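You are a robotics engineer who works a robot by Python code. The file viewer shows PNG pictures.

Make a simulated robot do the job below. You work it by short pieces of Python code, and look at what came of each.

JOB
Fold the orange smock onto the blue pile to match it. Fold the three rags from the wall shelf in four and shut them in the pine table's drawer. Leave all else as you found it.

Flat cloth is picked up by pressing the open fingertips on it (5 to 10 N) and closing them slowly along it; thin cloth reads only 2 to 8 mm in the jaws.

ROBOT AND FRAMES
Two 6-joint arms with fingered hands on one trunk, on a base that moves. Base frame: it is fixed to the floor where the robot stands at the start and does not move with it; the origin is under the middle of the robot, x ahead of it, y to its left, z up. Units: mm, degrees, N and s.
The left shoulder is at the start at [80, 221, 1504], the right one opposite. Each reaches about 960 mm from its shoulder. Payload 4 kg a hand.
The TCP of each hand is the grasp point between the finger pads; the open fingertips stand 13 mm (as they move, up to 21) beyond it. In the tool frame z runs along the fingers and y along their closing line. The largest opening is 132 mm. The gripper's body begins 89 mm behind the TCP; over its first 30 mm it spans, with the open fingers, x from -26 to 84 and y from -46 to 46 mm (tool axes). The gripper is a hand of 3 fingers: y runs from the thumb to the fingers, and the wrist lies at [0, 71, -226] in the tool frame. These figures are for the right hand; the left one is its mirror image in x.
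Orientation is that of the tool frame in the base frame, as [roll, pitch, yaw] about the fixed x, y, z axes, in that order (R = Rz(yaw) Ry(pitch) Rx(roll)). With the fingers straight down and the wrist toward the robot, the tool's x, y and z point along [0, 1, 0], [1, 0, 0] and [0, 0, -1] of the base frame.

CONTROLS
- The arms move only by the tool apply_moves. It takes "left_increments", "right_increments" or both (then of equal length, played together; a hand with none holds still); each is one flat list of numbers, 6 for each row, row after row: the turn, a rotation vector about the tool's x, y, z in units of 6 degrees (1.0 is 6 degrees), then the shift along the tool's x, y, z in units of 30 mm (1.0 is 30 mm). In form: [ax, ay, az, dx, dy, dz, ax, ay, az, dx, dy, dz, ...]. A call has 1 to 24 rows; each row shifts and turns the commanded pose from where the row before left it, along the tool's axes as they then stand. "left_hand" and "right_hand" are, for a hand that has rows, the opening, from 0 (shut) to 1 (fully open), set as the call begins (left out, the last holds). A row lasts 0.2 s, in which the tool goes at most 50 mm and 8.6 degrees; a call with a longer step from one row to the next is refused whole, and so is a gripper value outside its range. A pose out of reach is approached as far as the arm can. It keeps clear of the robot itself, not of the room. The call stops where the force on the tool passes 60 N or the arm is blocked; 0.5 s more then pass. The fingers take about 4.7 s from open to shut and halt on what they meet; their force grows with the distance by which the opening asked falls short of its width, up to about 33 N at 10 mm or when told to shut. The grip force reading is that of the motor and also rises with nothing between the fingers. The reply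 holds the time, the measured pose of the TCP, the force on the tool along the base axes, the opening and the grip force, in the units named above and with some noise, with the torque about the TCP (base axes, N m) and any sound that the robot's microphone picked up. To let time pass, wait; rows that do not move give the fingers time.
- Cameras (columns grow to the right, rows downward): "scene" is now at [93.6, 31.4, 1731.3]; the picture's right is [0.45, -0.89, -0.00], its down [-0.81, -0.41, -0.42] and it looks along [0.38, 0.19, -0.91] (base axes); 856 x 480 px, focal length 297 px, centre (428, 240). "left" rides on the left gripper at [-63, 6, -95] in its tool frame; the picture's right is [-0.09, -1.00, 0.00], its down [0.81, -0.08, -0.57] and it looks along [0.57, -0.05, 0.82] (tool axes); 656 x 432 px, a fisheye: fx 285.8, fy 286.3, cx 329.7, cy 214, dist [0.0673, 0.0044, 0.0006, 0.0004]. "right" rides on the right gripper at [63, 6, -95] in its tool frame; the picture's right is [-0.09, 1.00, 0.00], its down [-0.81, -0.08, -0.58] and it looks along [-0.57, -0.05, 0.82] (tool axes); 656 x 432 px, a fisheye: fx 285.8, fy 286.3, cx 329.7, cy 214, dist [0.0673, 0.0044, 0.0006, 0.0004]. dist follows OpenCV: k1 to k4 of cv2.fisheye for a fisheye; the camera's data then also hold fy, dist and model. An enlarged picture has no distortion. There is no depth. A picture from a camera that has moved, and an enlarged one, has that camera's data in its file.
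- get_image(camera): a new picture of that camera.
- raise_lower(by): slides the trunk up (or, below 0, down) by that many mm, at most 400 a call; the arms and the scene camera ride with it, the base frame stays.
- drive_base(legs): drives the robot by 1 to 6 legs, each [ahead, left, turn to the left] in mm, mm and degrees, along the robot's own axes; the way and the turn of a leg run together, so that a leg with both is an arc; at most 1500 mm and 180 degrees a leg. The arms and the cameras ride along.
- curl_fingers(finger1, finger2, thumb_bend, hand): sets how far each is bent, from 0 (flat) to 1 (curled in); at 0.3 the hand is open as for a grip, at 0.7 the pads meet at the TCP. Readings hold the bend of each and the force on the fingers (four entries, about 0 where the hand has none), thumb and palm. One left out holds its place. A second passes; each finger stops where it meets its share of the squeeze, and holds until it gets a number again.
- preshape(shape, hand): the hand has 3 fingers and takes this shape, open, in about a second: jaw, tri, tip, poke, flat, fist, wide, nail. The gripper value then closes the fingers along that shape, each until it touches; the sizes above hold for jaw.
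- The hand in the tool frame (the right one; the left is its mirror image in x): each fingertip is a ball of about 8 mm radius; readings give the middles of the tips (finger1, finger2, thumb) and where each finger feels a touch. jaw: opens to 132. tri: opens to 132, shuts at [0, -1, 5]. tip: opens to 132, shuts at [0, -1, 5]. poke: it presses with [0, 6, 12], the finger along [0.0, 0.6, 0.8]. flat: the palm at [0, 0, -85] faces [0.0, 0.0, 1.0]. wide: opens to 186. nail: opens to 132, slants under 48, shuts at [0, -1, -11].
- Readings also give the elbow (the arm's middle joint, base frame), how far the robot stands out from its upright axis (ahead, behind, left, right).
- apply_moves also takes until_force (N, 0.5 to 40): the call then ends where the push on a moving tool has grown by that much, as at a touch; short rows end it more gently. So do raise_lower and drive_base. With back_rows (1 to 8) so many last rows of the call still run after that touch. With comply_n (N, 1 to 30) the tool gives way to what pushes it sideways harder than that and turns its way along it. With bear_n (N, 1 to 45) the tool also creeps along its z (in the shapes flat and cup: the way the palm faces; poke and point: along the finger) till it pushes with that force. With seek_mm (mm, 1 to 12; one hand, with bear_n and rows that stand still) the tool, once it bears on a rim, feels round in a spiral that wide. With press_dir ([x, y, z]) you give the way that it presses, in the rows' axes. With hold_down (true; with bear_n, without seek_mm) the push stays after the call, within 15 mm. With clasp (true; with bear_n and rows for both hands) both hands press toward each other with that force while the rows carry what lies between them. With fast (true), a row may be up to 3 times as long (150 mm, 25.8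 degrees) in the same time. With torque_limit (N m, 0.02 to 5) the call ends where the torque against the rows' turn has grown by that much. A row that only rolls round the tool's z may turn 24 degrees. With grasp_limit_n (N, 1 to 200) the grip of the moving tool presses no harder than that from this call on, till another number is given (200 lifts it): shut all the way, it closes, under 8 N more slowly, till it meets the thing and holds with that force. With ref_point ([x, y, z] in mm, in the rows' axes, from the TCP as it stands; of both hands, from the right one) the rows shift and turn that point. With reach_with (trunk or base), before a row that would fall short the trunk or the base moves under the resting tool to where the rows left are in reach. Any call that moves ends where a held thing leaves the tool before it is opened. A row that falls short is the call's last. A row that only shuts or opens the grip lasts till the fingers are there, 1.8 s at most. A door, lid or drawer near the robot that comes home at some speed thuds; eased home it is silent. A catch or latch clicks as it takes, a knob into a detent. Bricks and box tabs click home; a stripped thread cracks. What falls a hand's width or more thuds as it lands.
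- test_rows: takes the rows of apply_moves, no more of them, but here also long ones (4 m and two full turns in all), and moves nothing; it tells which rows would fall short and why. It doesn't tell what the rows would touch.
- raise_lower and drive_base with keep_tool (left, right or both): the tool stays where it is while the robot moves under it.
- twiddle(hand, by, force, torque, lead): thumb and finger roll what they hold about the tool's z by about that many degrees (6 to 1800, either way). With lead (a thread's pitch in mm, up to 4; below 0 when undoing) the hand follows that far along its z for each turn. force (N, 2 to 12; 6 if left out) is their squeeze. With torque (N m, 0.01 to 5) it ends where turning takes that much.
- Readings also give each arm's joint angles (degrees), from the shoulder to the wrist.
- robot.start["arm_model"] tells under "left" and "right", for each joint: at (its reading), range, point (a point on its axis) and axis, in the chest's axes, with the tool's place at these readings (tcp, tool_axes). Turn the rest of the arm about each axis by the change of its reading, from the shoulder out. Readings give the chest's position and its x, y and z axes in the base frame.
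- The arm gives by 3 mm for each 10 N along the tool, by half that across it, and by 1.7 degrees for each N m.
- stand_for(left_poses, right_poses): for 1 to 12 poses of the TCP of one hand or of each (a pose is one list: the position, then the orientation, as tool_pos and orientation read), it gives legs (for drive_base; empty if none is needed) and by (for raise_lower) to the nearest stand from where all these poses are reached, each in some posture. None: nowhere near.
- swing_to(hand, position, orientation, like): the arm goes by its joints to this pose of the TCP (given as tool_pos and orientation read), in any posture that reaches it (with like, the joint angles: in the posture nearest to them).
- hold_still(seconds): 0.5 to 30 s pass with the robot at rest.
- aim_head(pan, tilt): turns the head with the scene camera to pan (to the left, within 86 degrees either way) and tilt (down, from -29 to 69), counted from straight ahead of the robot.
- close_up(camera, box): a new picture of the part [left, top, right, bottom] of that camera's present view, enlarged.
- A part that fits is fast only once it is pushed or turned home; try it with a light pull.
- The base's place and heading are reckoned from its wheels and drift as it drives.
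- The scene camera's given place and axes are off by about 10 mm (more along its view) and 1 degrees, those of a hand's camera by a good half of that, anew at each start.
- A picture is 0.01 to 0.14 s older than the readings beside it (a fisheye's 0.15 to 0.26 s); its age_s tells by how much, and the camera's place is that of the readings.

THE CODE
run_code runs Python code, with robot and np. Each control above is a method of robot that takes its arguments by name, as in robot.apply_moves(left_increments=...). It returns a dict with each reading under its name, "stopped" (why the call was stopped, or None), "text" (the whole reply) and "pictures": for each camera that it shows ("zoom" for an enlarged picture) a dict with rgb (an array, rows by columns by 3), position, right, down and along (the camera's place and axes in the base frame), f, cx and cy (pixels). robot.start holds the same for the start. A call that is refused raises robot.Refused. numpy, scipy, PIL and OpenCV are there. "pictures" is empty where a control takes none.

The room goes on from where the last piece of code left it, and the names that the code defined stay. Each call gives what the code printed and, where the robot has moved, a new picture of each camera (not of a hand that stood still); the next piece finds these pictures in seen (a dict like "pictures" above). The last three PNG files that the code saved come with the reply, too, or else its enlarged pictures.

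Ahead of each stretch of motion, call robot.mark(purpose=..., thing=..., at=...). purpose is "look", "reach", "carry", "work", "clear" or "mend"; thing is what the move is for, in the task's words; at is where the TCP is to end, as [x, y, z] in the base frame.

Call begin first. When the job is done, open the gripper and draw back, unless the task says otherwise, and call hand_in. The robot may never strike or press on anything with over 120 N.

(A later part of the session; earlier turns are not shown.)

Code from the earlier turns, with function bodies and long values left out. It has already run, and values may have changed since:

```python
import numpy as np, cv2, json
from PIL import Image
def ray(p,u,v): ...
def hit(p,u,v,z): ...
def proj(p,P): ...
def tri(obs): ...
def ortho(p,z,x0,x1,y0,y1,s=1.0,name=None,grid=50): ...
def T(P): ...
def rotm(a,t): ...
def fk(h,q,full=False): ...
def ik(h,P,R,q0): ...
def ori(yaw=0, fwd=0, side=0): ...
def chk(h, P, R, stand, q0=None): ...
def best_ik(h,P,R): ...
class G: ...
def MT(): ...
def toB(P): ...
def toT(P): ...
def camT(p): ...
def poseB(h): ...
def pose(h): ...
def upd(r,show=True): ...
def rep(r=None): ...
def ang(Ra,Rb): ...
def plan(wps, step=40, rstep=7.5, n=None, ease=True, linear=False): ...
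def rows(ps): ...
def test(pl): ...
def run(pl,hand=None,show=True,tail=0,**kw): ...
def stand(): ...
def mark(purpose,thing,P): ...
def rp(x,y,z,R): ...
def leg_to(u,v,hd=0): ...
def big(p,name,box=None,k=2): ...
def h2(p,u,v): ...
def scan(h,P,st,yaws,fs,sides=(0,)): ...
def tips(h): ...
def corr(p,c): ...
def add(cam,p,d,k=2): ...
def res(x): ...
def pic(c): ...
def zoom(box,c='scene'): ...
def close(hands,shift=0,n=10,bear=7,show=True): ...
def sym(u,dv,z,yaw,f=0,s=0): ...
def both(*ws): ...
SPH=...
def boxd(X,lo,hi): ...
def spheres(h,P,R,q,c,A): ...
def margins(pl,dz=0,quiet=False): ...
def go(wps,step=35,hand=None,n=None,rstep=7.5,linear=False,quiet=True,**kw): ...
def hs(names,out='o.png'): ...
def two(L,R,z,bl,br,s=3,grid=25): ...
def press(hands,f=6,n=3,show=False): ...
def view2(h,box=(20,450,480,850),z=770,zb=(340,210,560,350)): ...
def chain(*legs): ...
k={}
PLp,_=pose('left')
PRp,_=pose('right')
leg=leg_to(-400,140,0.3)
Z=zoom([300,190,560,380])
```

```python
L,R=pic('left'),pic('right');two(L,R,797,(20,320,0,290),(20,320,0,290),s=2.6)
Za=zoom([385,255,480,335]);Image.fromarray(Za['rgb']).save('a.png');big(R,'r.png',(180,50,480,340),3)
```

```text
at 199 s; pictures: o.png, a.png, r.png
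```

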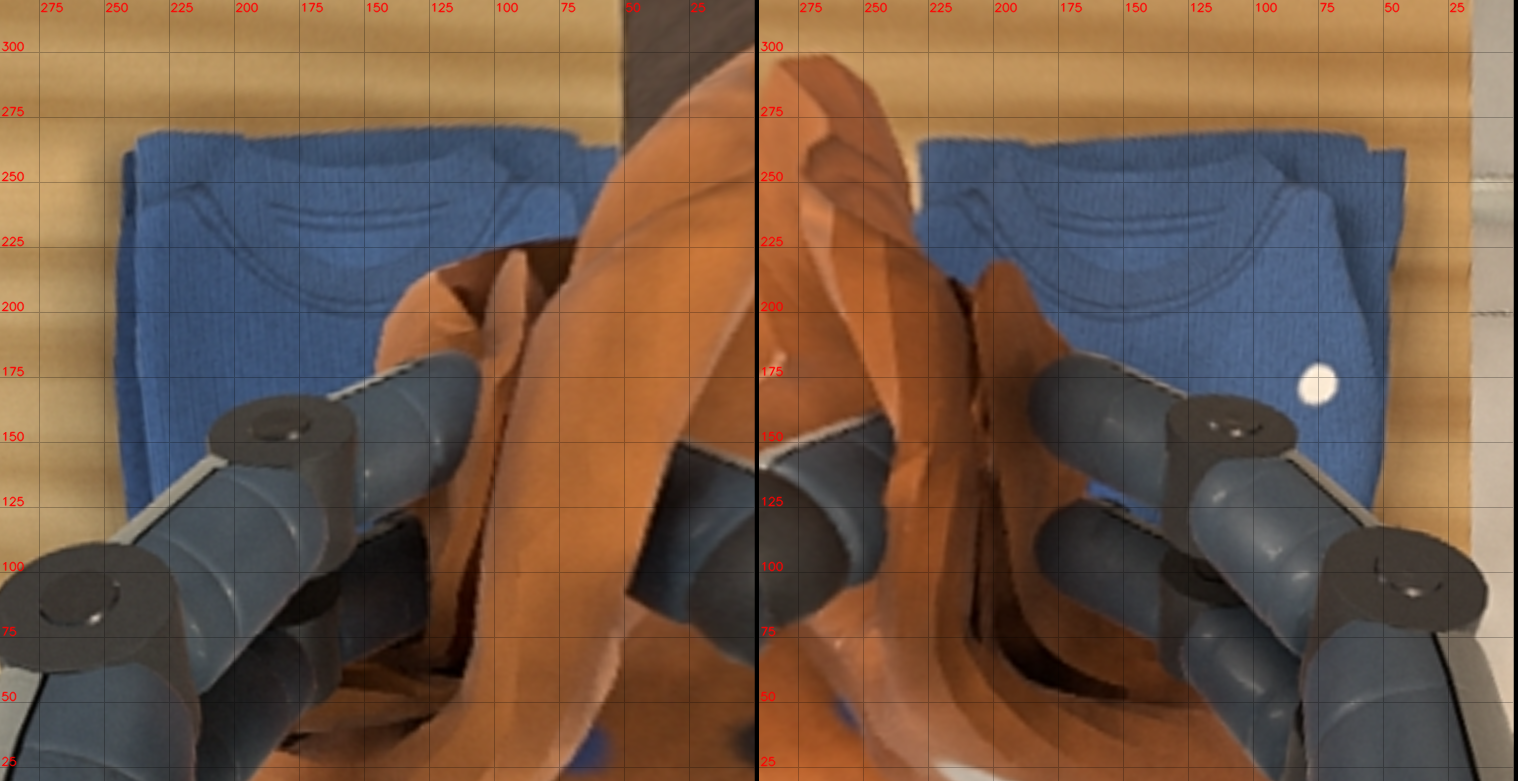

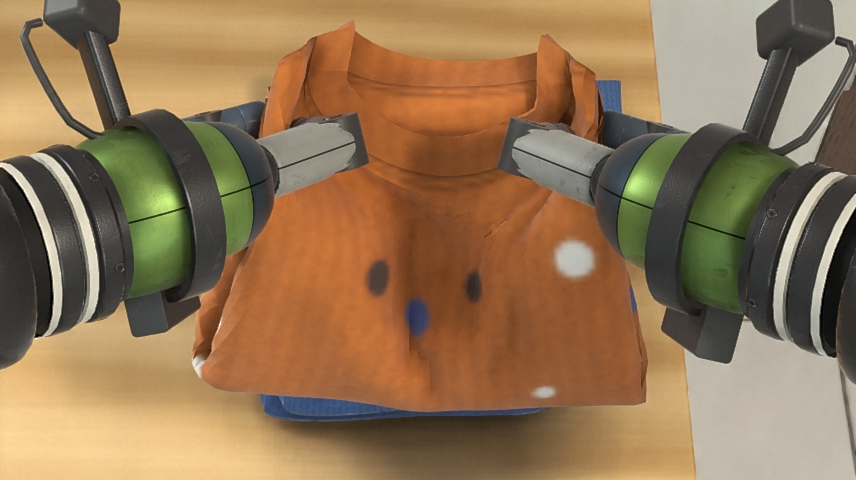

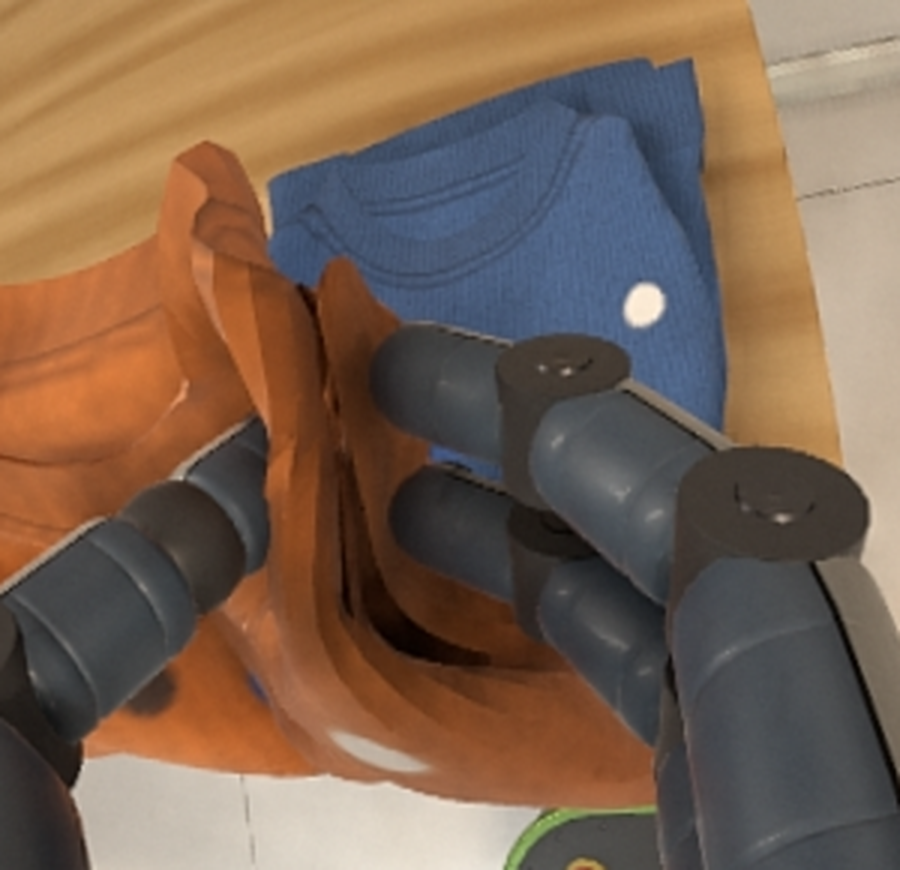

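```python
VC=139
mark('carry','folded orange smock',[218,212,818])
go(both(sym(130,73,935,92,38,-18),sym(178,73,885,92,24,-15),sym(216,74,826,92,6,-12)),step=14,rstep=4,quiet=False)
Z=zoom([370,235,490,345]);ortho(Z,815,20,320,0,290,2.6,'o.png',25);
```

```text
left margins [23, 24, 27, 29, 32, 35, 38, 41, 43, 42, 40, 38, 36, 35, 34, 34] end q [-6, 22, 69, 52, -80, 91] shelf 141 table 74 dq 5
right margins [21, 23, 26, 28, 31, 34, 37, 40, 40, 38, 36, 35, 33, 32, 31, 31] end q [-1, 21, 70, 52, -83, 90] shelf 184 table 74 dq 5
arm-arm 26
t 202.8 stopped: None | base [137.4, 44.9, 9.7] chest z 1399.1 {}
  left [214.8 211.3 830. ] z [ 0.1  -0.21 -0.97] y [-0.03  0.98 -0.21] F [-2.7  0.4  7.4] w 11.0 gf 33.2 ff [0.0, 0.0, 0.0, 0.0, 0.0, 0.0] q [-6, 21, 0, 70, 52, -81, 92]
  right [215.   63.3 829.4] z [ 0.11  0.21 -0.97] y [-0.03 -0.98 -0.22] F [-1.  -0.6  4.1] w 11.4 gf 32.4 ff [0.1, 0.0, 0.1, 0.1, 0.0, 0.0] q [-1, 20, 0, 72, 52, -84, 90]
at 203 s; pictures: scene, right, left, o.png
```

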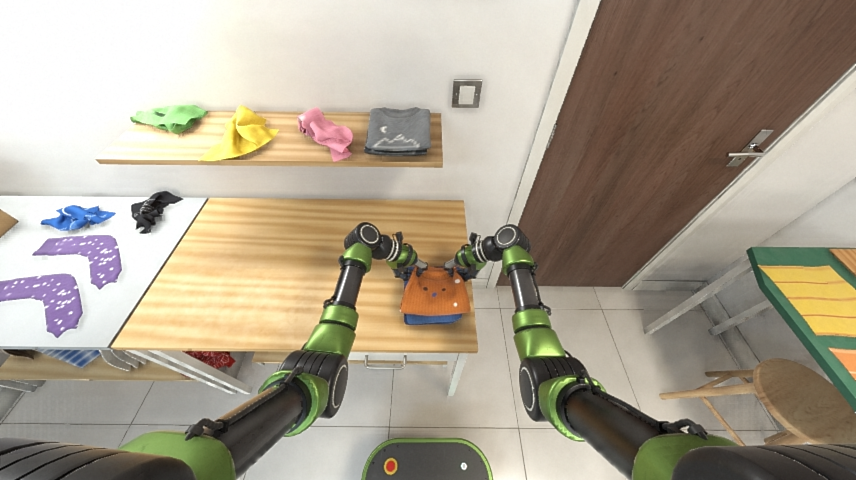

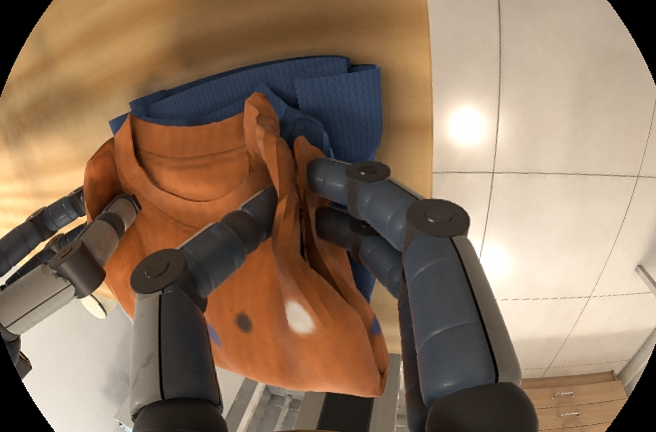

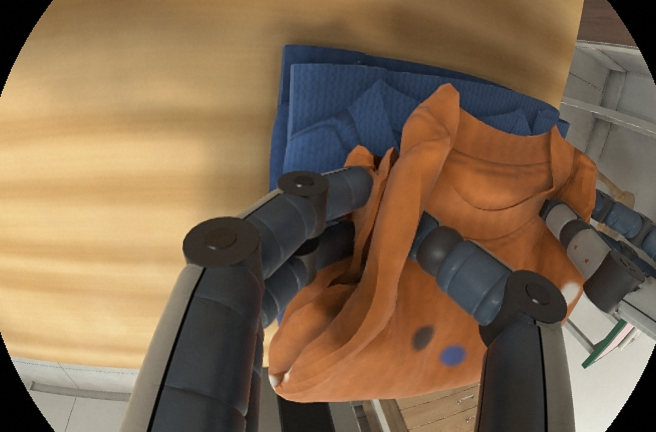

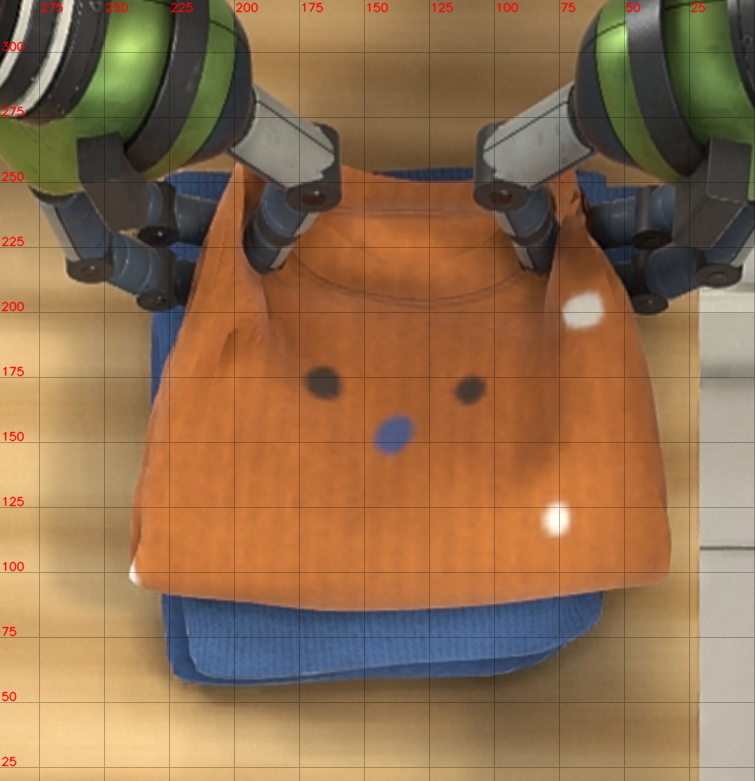

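```python
mark('clear','folded orange smock',[210,260,900])
go(both(sym(215,84,837,92,5,-10)),n=7,hand=0.34,show=False)
go(both(sym(213,90,875,92,5,-10),sym(205,125,905,92,5,-10)),step=18)
Za=zoom([385,245,485,335]);Image.fromarray(Za['rgb']).save('a.png')
L,R=pic('left'),pic('right');big(L,'l.png');big(R,'r.png')
```

```text
t 207.7 stopped: None | base [137.4, 44.9, 9.7] chest z 1398.9 {}
  left [204.4 263.9 904.8] z [ 0.09 -0.17 -0.98] y [-0.03  0.98 -0.17] F [-0.1  0.5  0.7] w 45.0 gf 0.0 ff [0.0, 0.0, 0.1, 0.0, 0.0, 0.0] q [-1, 20, 0, 85, 50, -95, 100]
  right [205.4  14.  904.7] z [ 0.09  0.17 -0.98] y [-0.03 -0.98 -0.18] F [ 0.3 -0.  -0.9] w 46.0 gf 0.2 ff [0.1, 0.1, 0.1, 0.1, 0.0, 0.1] q [4, 20, 0, 86, 51, -97, 98]
at 208 s; pictures: scene, right, left, a.png, l.png, r.png
```

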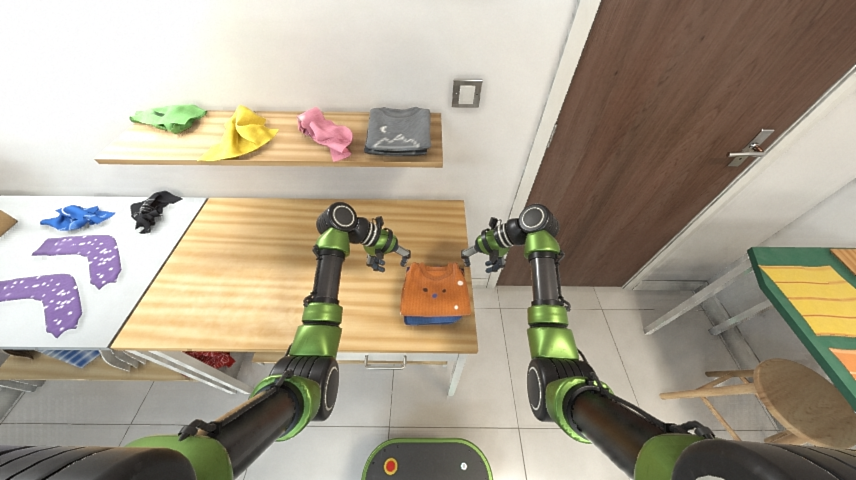

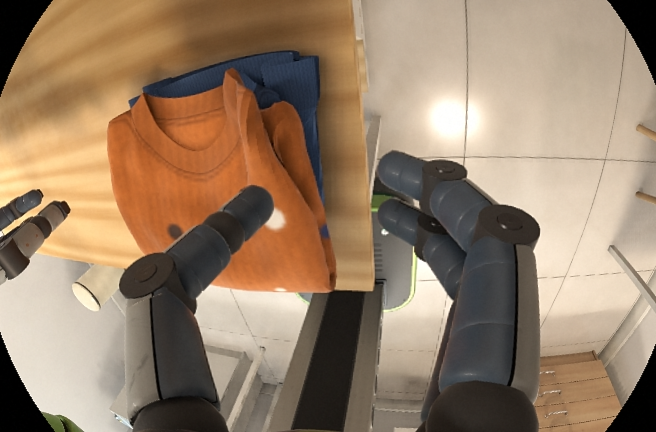

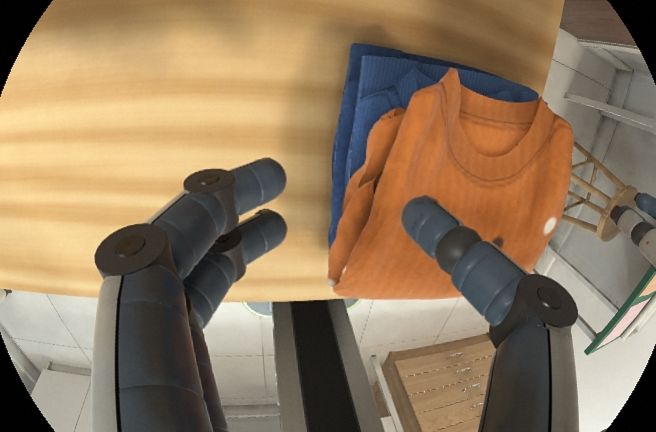

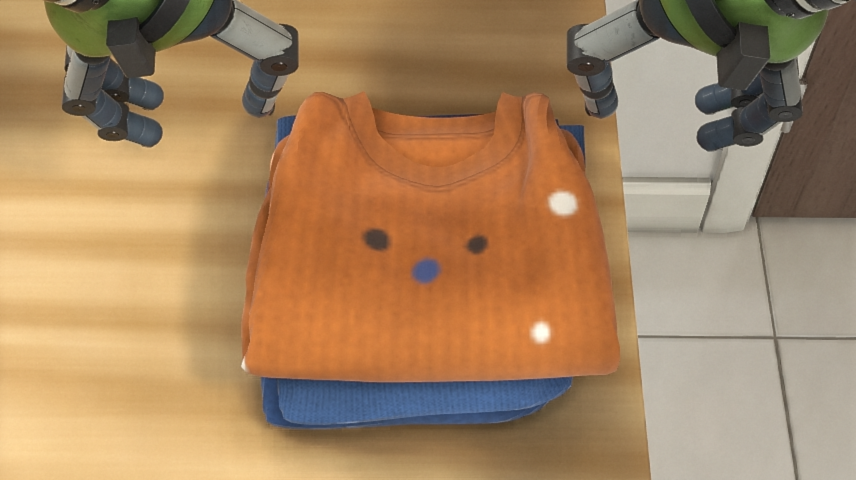

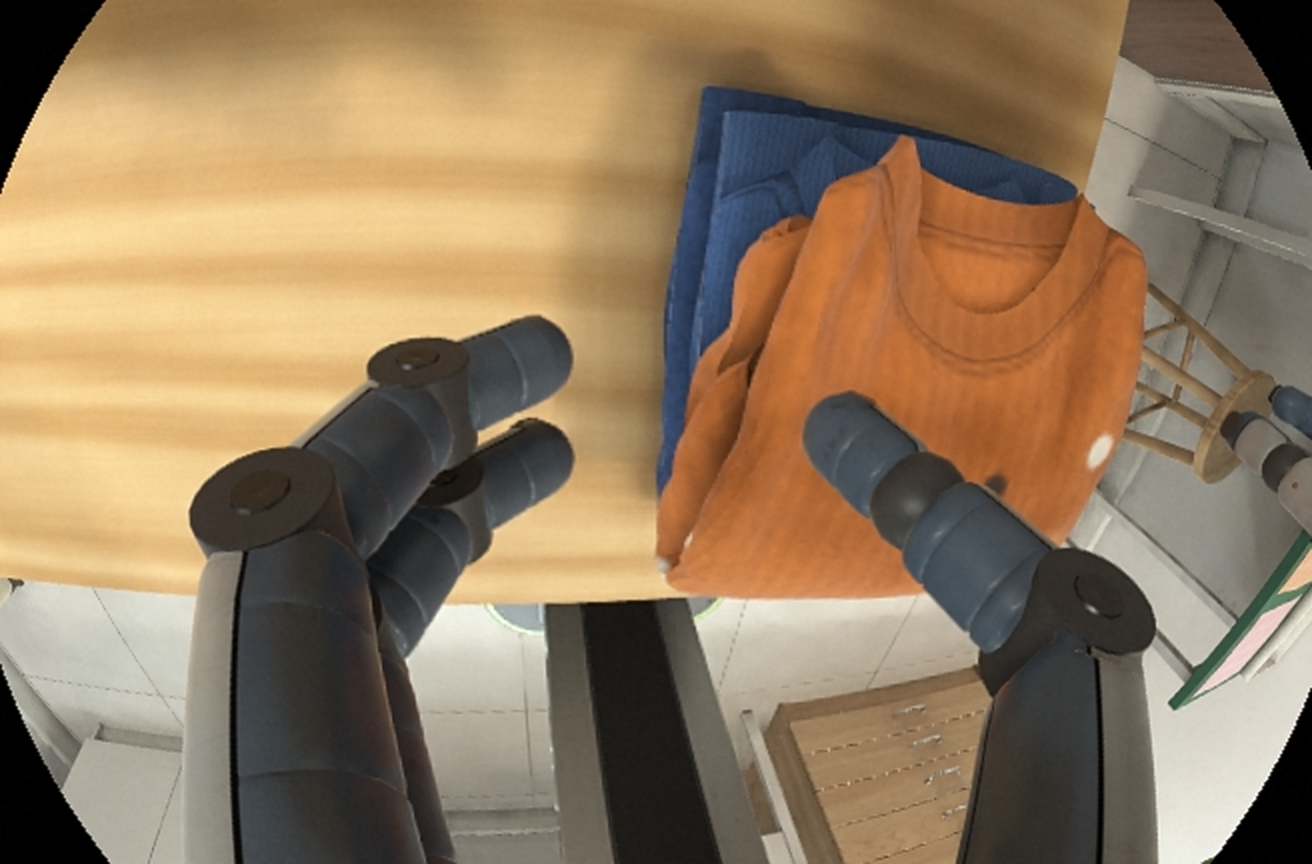

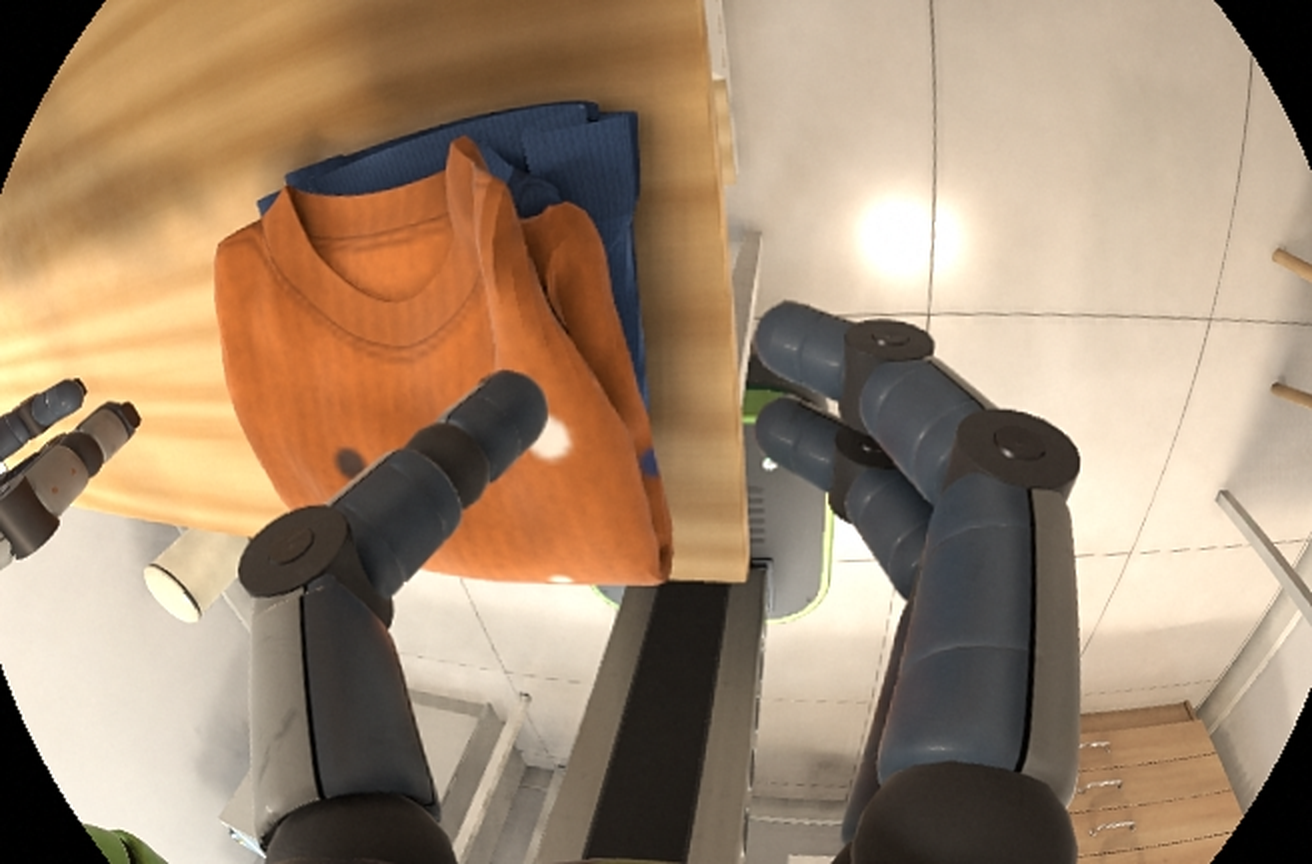

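```python
for n,o in {'dark L':[(Za,376,239),h2(R,349,462)],'white':[(Za,563,203),h2(L,1101,452),h2(R,548,440)],'dark R':[(Za,477,244),h2(L,996,483)],'tipL':[(Za,361,92),h2(L,907,135),h2(R,287,188)],'tipR':[(Za,501,93),h2(L,1081,195),h2(R,464,137)],
 'nearL':[(Za,244,366),h2(L,661,566)],'nearR':[(Za,618,372),h2(R,668,578)],'pile farL':[(Za,278,118),h2(L,724,112)],'pile farR':[(Za,585,126),h2(R,636,112)]}.items():
    X,e=tri(o);print(n,X.round(),np.round(e,1))
print(hit(Za,282,420,790),hit(Za,540,412,790),hit(Za,430,381,835))
```

```text
dark L [152. 166. 849.] [0.8 0.8]
white [169.  63. 858.] [1.5 1.2 0.9]
dark R [149. 110. 847.] [0.9 0.9]
tipL [268. 178. 819.] [1.2 1.6 1.8]
tipR [267.  90. 820.] [1.  0.7 0.7]
nearL [ 89. 239. 818.] [2.5 2.5]
nearR [ 81.  37. 834.] [1.1 1.1]
pile farL [268. 231. 788.] [2.5 2.5]
pile farR [265.  36. 787.] [0.2 0.2]
[ 71.39566099 216.82811279 790.        ] [ 76.88179023  74.63492781 790.        ] [ 74.85991958 136.1871624  835.        ]
at 208 s; pictures: none, as the robot has not moved
```

```python
VC=137
mark('work','folded orange smock (pat flat)',[175,195,845])
go(both(sym(182,70,890,100,3,-14),sym(175,58,850,105,0,-15)),step=18,hand=0.12,quiet=False,show=False)
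press(['left','right'],f=5,show=True)
mark('clear','folded orange smock',[175,250,930])
go(both(sym(177,66,890,102,3,-14),sym(180,115,930,95,8,-10)),step=22)
Za=zoom([385,245,485,335]);Image.fromarray(Za['rgb']).save('a.png')
L,R=pic('left'),pic('right');big(L,'l.png');big(R,'r.png')
```

```text
left margins [21, 23, 25, 28, 30, 32, 34, 35] end q [-7, 16, 81, 52, -79, 111] shelf 124 table 95 dq 2
right margins [18, 20, 23, 25, 27, 29, 31, 32] end q [-2, 15, 82, 53, -82, 109] shelf 162 table 95 dq 2
arm-arm 3
t 213.8 stopped: None | base [137.4, 44.9, 9.7] chest z 1398.9 {}
  left [175.2 193.5 844.6] z [ 0.01 -0.26 -0.96] y [-0.26  0.93 -0.25] F [-0.3  1.   2.3] w 15.0 gf 0.0 ff [0.1, 0.1, 0.1, 0.1, 0.1, 0.0] q [-7, 16, 0, 80, 52, -78, 110]
  right [174.6  80.  844.9] z [ 0.    0.26 -0.97] y [-0.26 -0.93 -0.25] F [-0.2 -1.6  2.2] w 15.2 gf 0.1 ff [0.0, 0.0, 0.1, 0.0, 0.1, 0.0] q [-2, 14, 0, 82, 53, -82, 108]
arm-arm 1
t 215.9 stopped: None | base [137.4, 44.9, 9.7] chest z 1398.9 {}
  left [180.1 251.4 929. ] z [ 0.13 -0.17 -0.98] y [-0.09  0.98 -0.18] F [-0.3  0.2  0. ] w 14.6 gf 0.1 ff [0.0, 0.0, 0.1, 0.1, 0.0, 0.1] q [-2, 15, 0, 97, 49, -94, 106]
  right [180.1  22.2 928.6] z [ 0.14  0.17 -0.98] y [-0.08 -0.98 -0.18] F [ 0.3  0.1 -0.5] w 15.6 gf 0.0 ff [0.0, 0.0, 0.0, 0.1, 0.1, 0.0] q [3, 14, 0, 98, 50, -96, 104]
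at 216 s; pictures: scene, right, left, a.png, l.png, r.png
```

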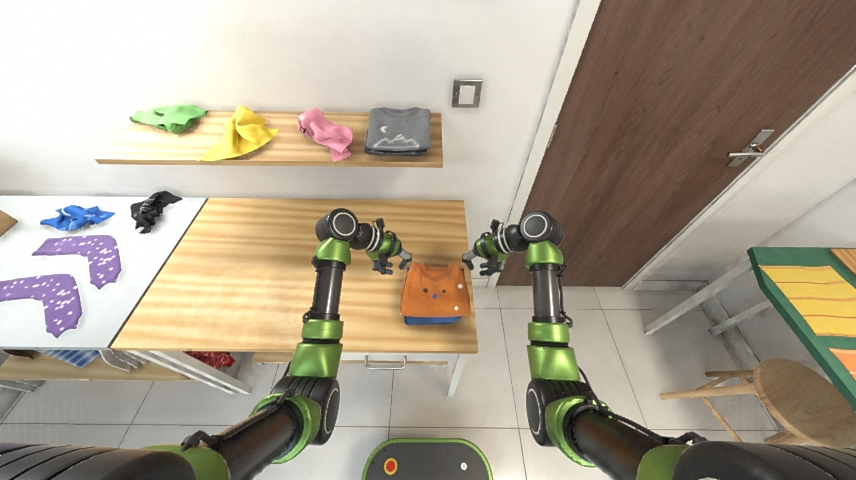

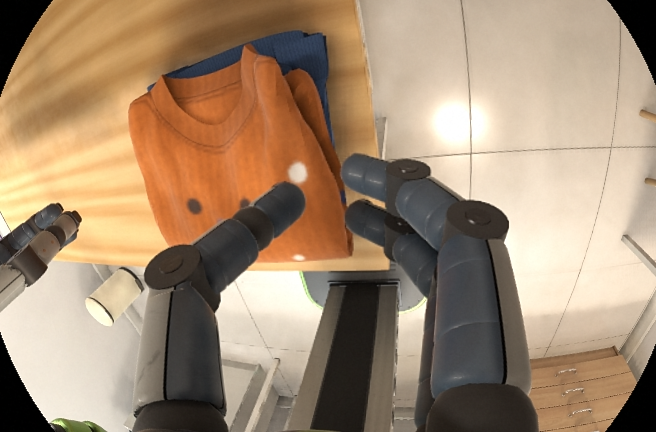

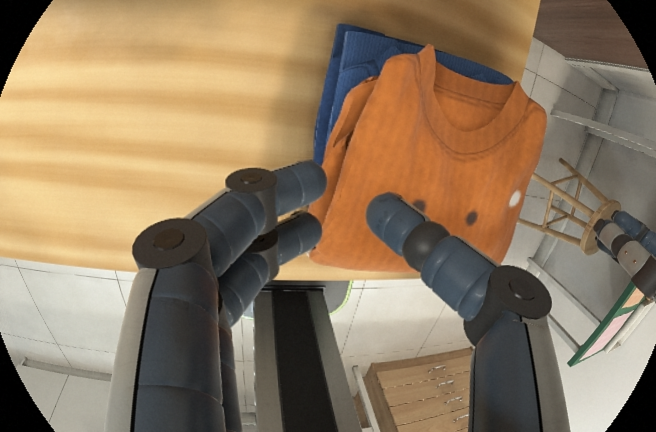

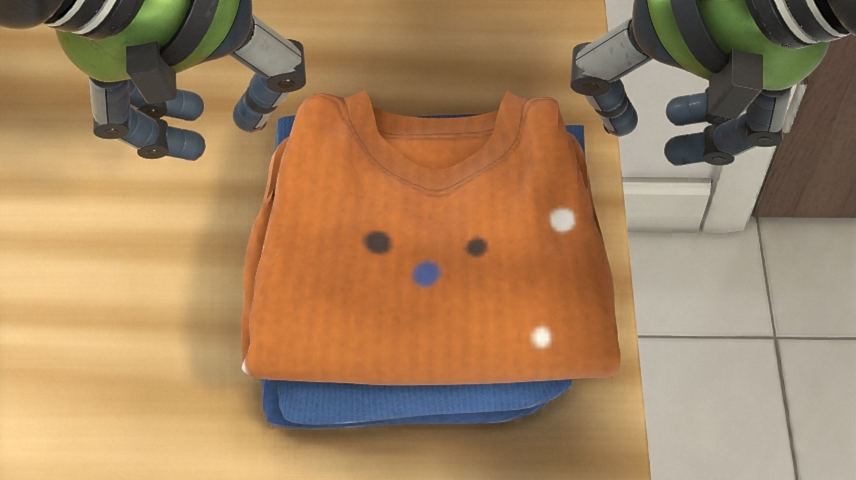

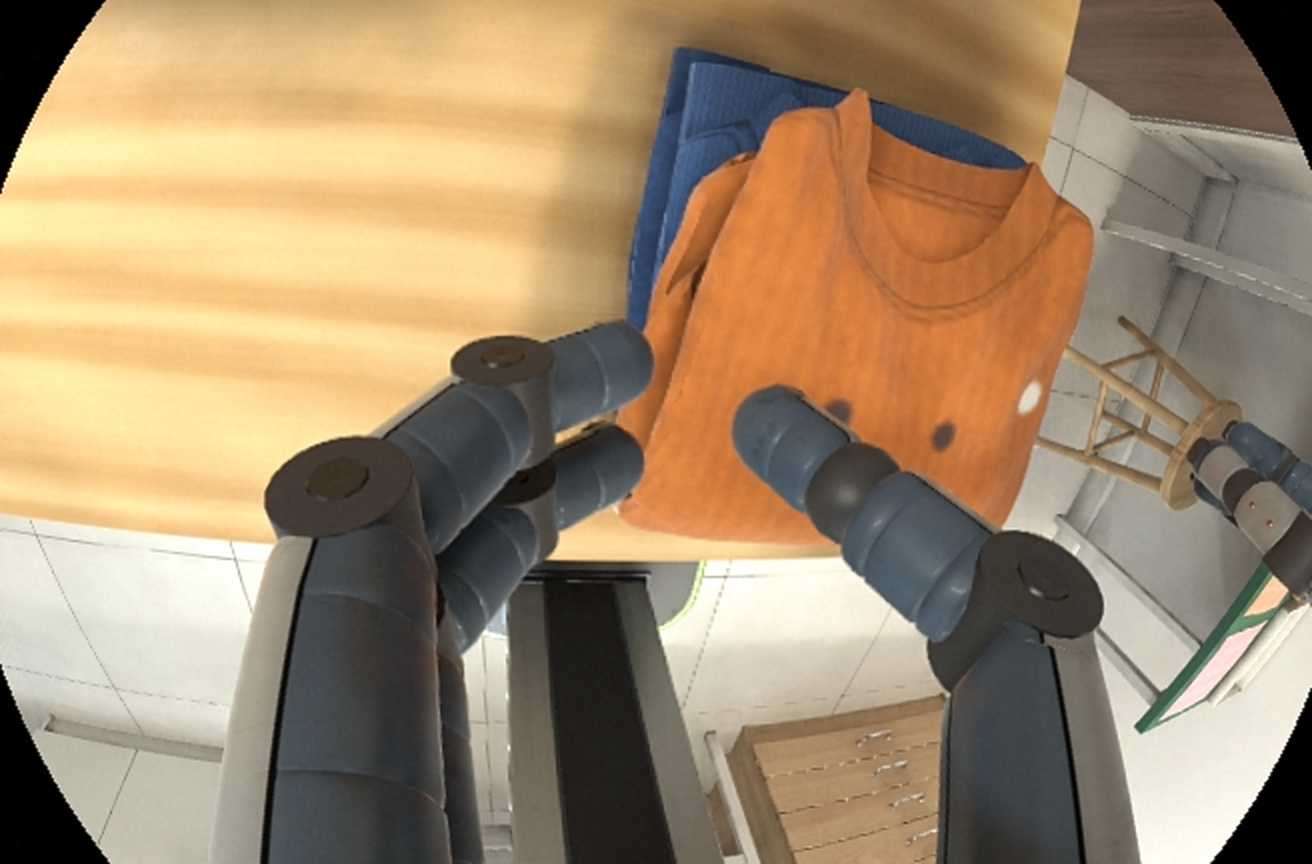

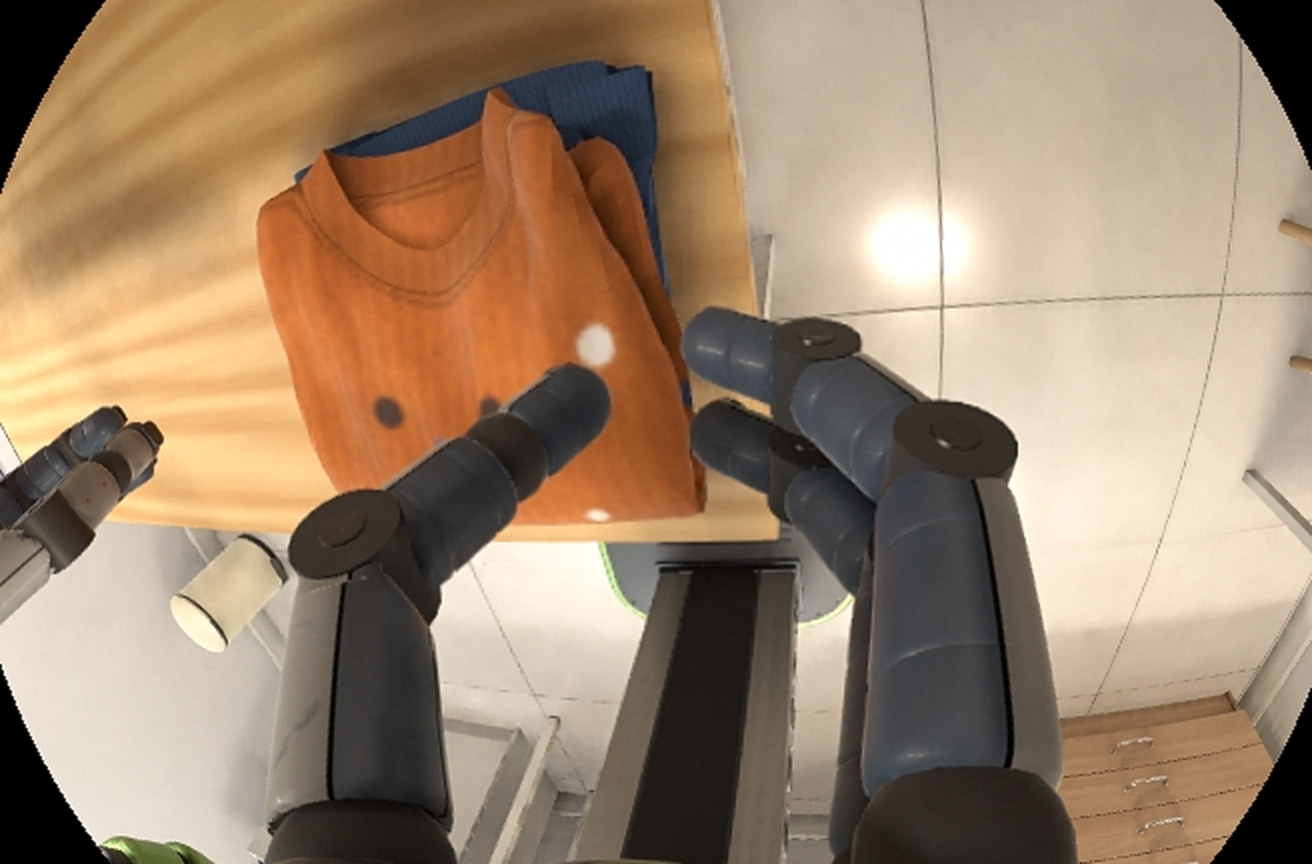

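```python
Sg0=zoom([120,90,220,145]);Sy0=zoom([195,100,290,168]);Sp0=zoom([285,100,370,168]);Sd0=zoom([240,335,490,410])
for n,p in zip('abc',(Sy0,Sp0,Sd0)):Image.fromarray(p['rgb']).save(n+'.png')
```

```text
at 216 s; pictures: a.png, b.png, c.png
```

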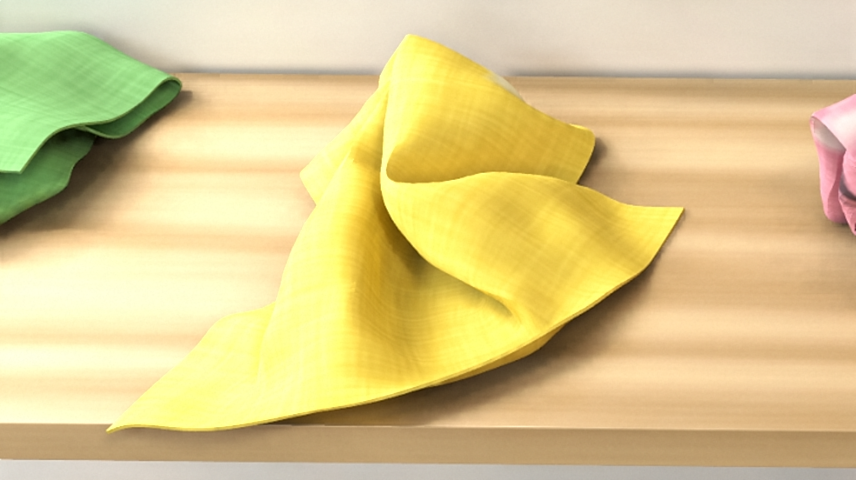

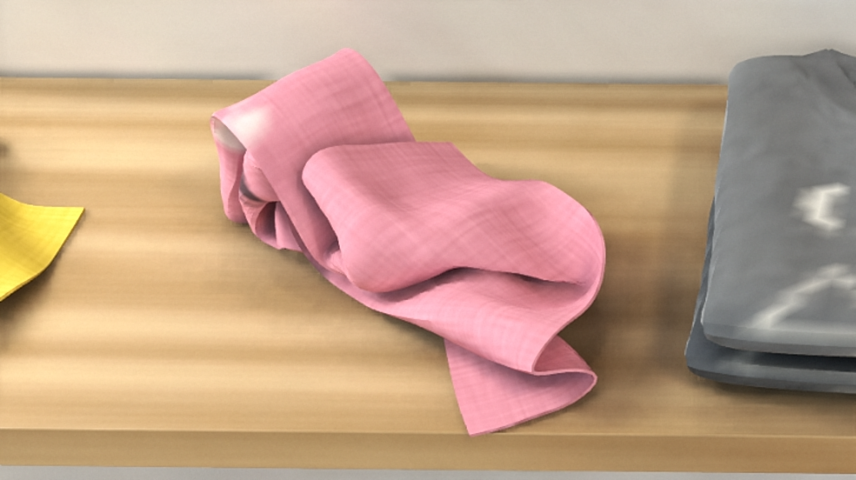

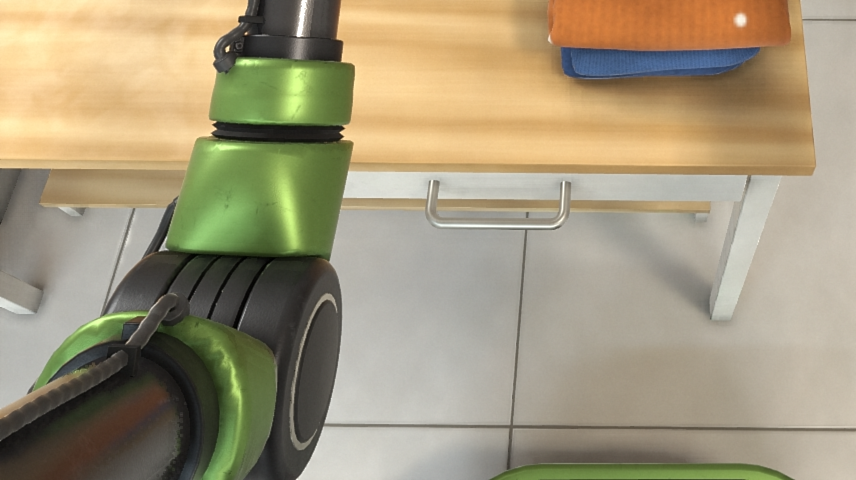

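```python
Image.fromarray(Sg0['rgb']).save('g0.png')
mark('reach','yellow rag on the wall shelf',[240,780,1040])
r=upd(robot.drive_base(legs=[leg_to(-335,670,0)]),False)
r=upd(robot.raise_lower(by=110));print(stand())
S=pic('scene');Sg1=zoom([295,135,395,190]);Sy1=zoom([385,140,485,215]);Sp1=zoom([465,140,555,215])
Image.fromarray(np.vstack([Sg0['rgb'],Sg1['rgb']])).save('g.png');Image.fromarray(np.vstack([Sy1['rgb'],Sp1['rgb']])).save('y.png')
ortho(S,761,-40,660,-40,1120,1.0,'o.png');
```

```text
t 221.2 stopped: None | base [127.8, 560.3, 9.6] chest z 1508.9 {}
  left [ 251.8  761.4 1038.4] z [ 0.13 -0.17 -0.98] y [-0.08  0.98 -0.18] F [-0.   0.5  0. ] w 14.6 gf 0.2 ff [0.1, 0.0, 0.0, 0.0, 0.1, 0.0] q [-2, 15, 0, 96, 49, -94, 106]
  right [ 250.4  531.7 1037.9] z [ 0.14  0.17 -0.98] y [-0.09 -0.98 -0.18] F [ 1.2 -0.5 -1.1] w 15.6 gf 0.1 ff [0.1, 0.0, 0.0, 0.1, 0.0, 0.0] q [3, 14, 0, 98, 50, -96, 104]
[-328.51391644  664.42992491 1508.9       ]
at 221 s; pictures: scene, right, left, g.png, y.png, o.png
```

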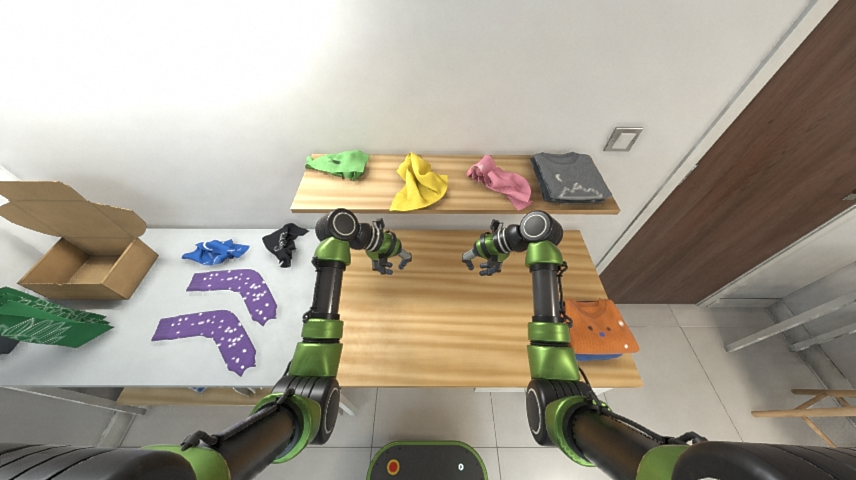

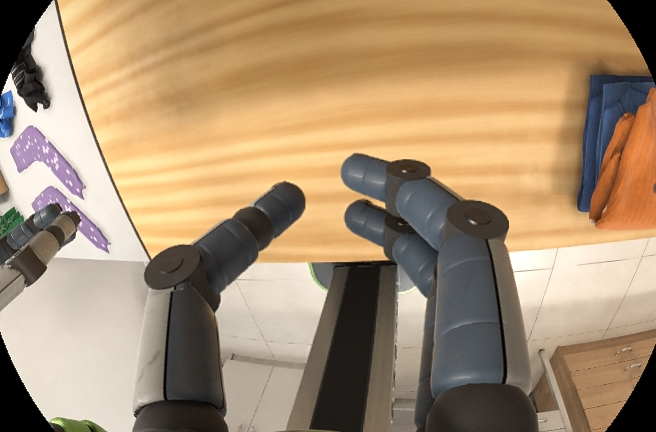

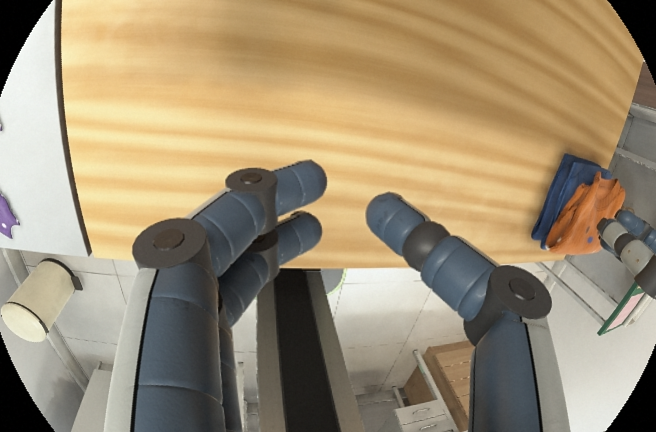

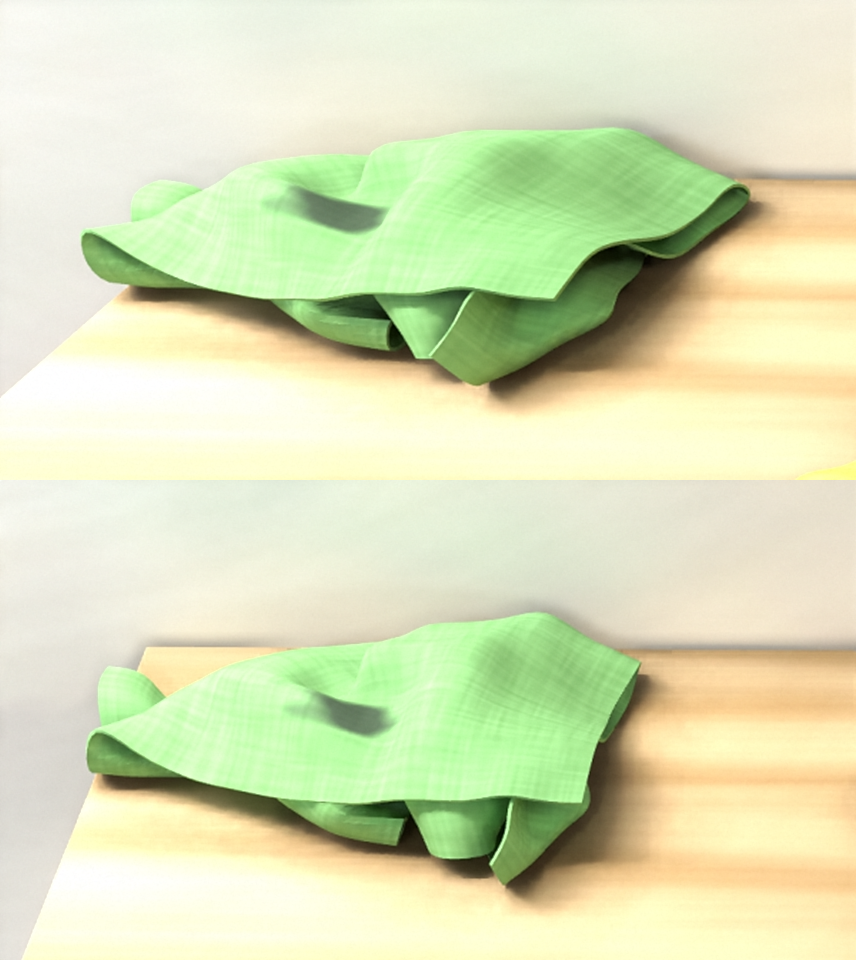

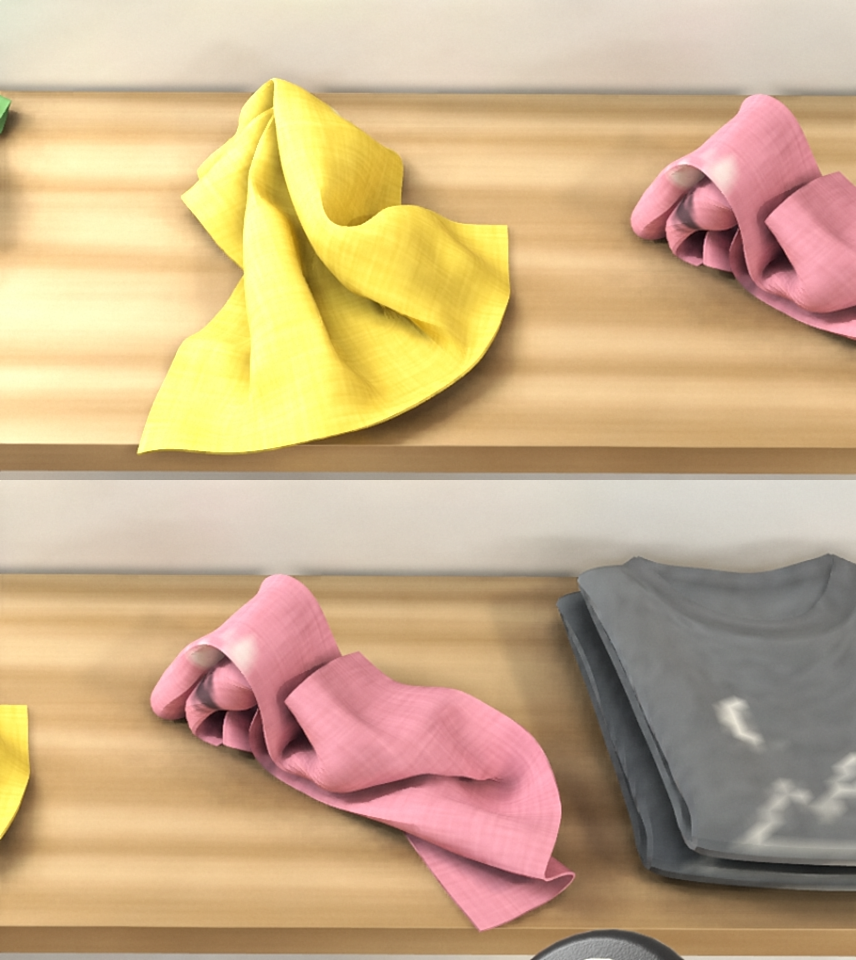

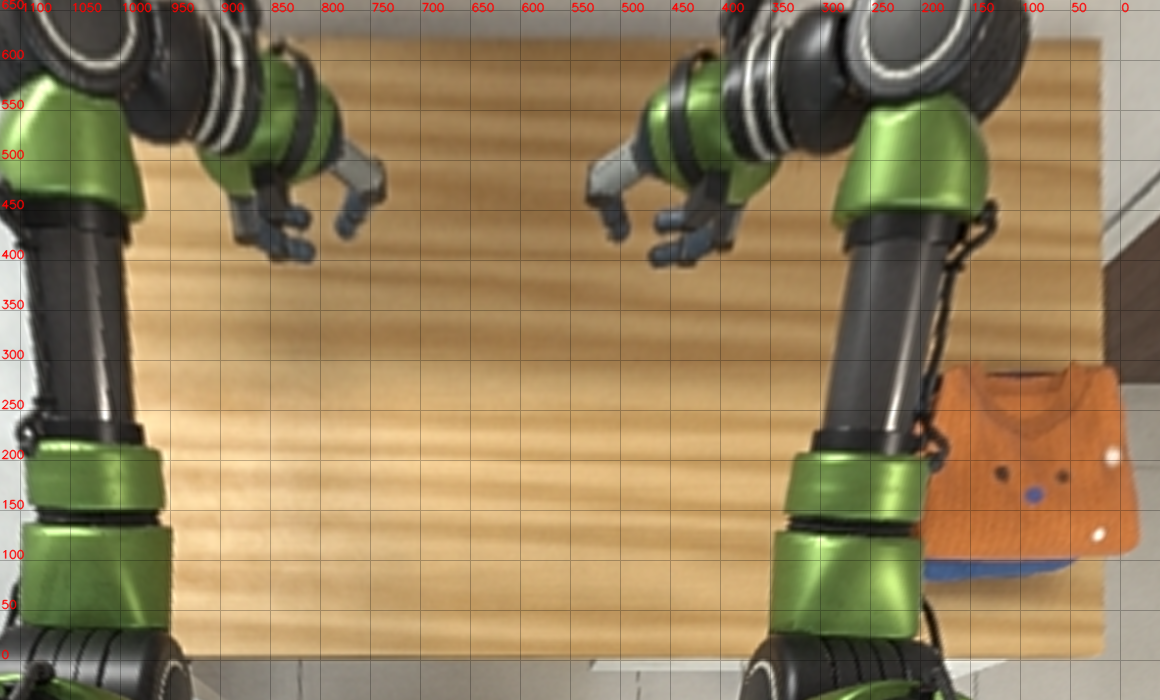

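```python
for n,o in {'Y left':[(Sy0,107,431),(Sy1,138,454)],'Y right':[(Sy0,684,208),(Sy1,508,226)],'Y top':[(Sy0,410,35),(Sy1,276,79)],'Y third':[(Sy0,301,175),(Sy1,181,198)],'Y kink':[(Sy0,217,322),(Sy1,183,342)],
 'P corner':[(Sp0,470,435),(Sp1,481,930-480)],'P loop':[(Sp0,597,378),(Sp1,574,877-480)],'P top corner':[(Sp0,451,143),(Sp1,358,653-480)],'P under':[(Sp0,445,340),(Sp1,409,838-480)],
 'G corner':[(Sg0,555,298),(Sg1,583,802-480)],'G c2':[(Sg0,482,385),(Sg1,506,886-480)],'G left':[(Sg0,84,232),(Sg1,90,733-480)],'G right':[(Sg0,749,190),(Sg1,640,661-480)]}.items():
    X,e=tri(o);print(n,X.round(),np.round(e,1))
print('shelf edge',hit(Sy1,600,446,1134),hit(Sp1,300,447,1134),'back',hit(Sy1,600,93,1134))
```

```text
Y left [ 376.  774. 1135.] [1.3 1.3]
Y right [ 531.  606. 1133.] [1.2 1.2]
Y top [ 583.  719. 1181.] [1.3 1.3]
Y third [ 538.  766. 1144.] [0.8 0.8]
Y kink [ 440.  758. 1140.] [0.2 0.2]
P corner [ 382.  412. 1131.] [0.7 0.7]
P loop [ 408.  367. 1137.] [0.8 0.8]
P top corner [ 544.  447. 1155.] [1.4 1.4]
P under [ 441.  434. 1131.] [1.3 1.3]
G corner [ 516.  864. 1158.] [1.2 1.2]
G c2 [ 496.  892. 1137.] [1.7 1.7]
G left [ 555. 1048. 1159.] [1.9 1.9]
G right [ 624.  860. 1138.] [0.6 0.6]
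shelf edge [ 379.81482092  571.97249454 1134.        ] [ 379.26877894  493.08287309 1134.        ] back [ 634.26756078  554.54006099 1134.        ]
at 221 s; pictures: none, as the robot has not moved
```

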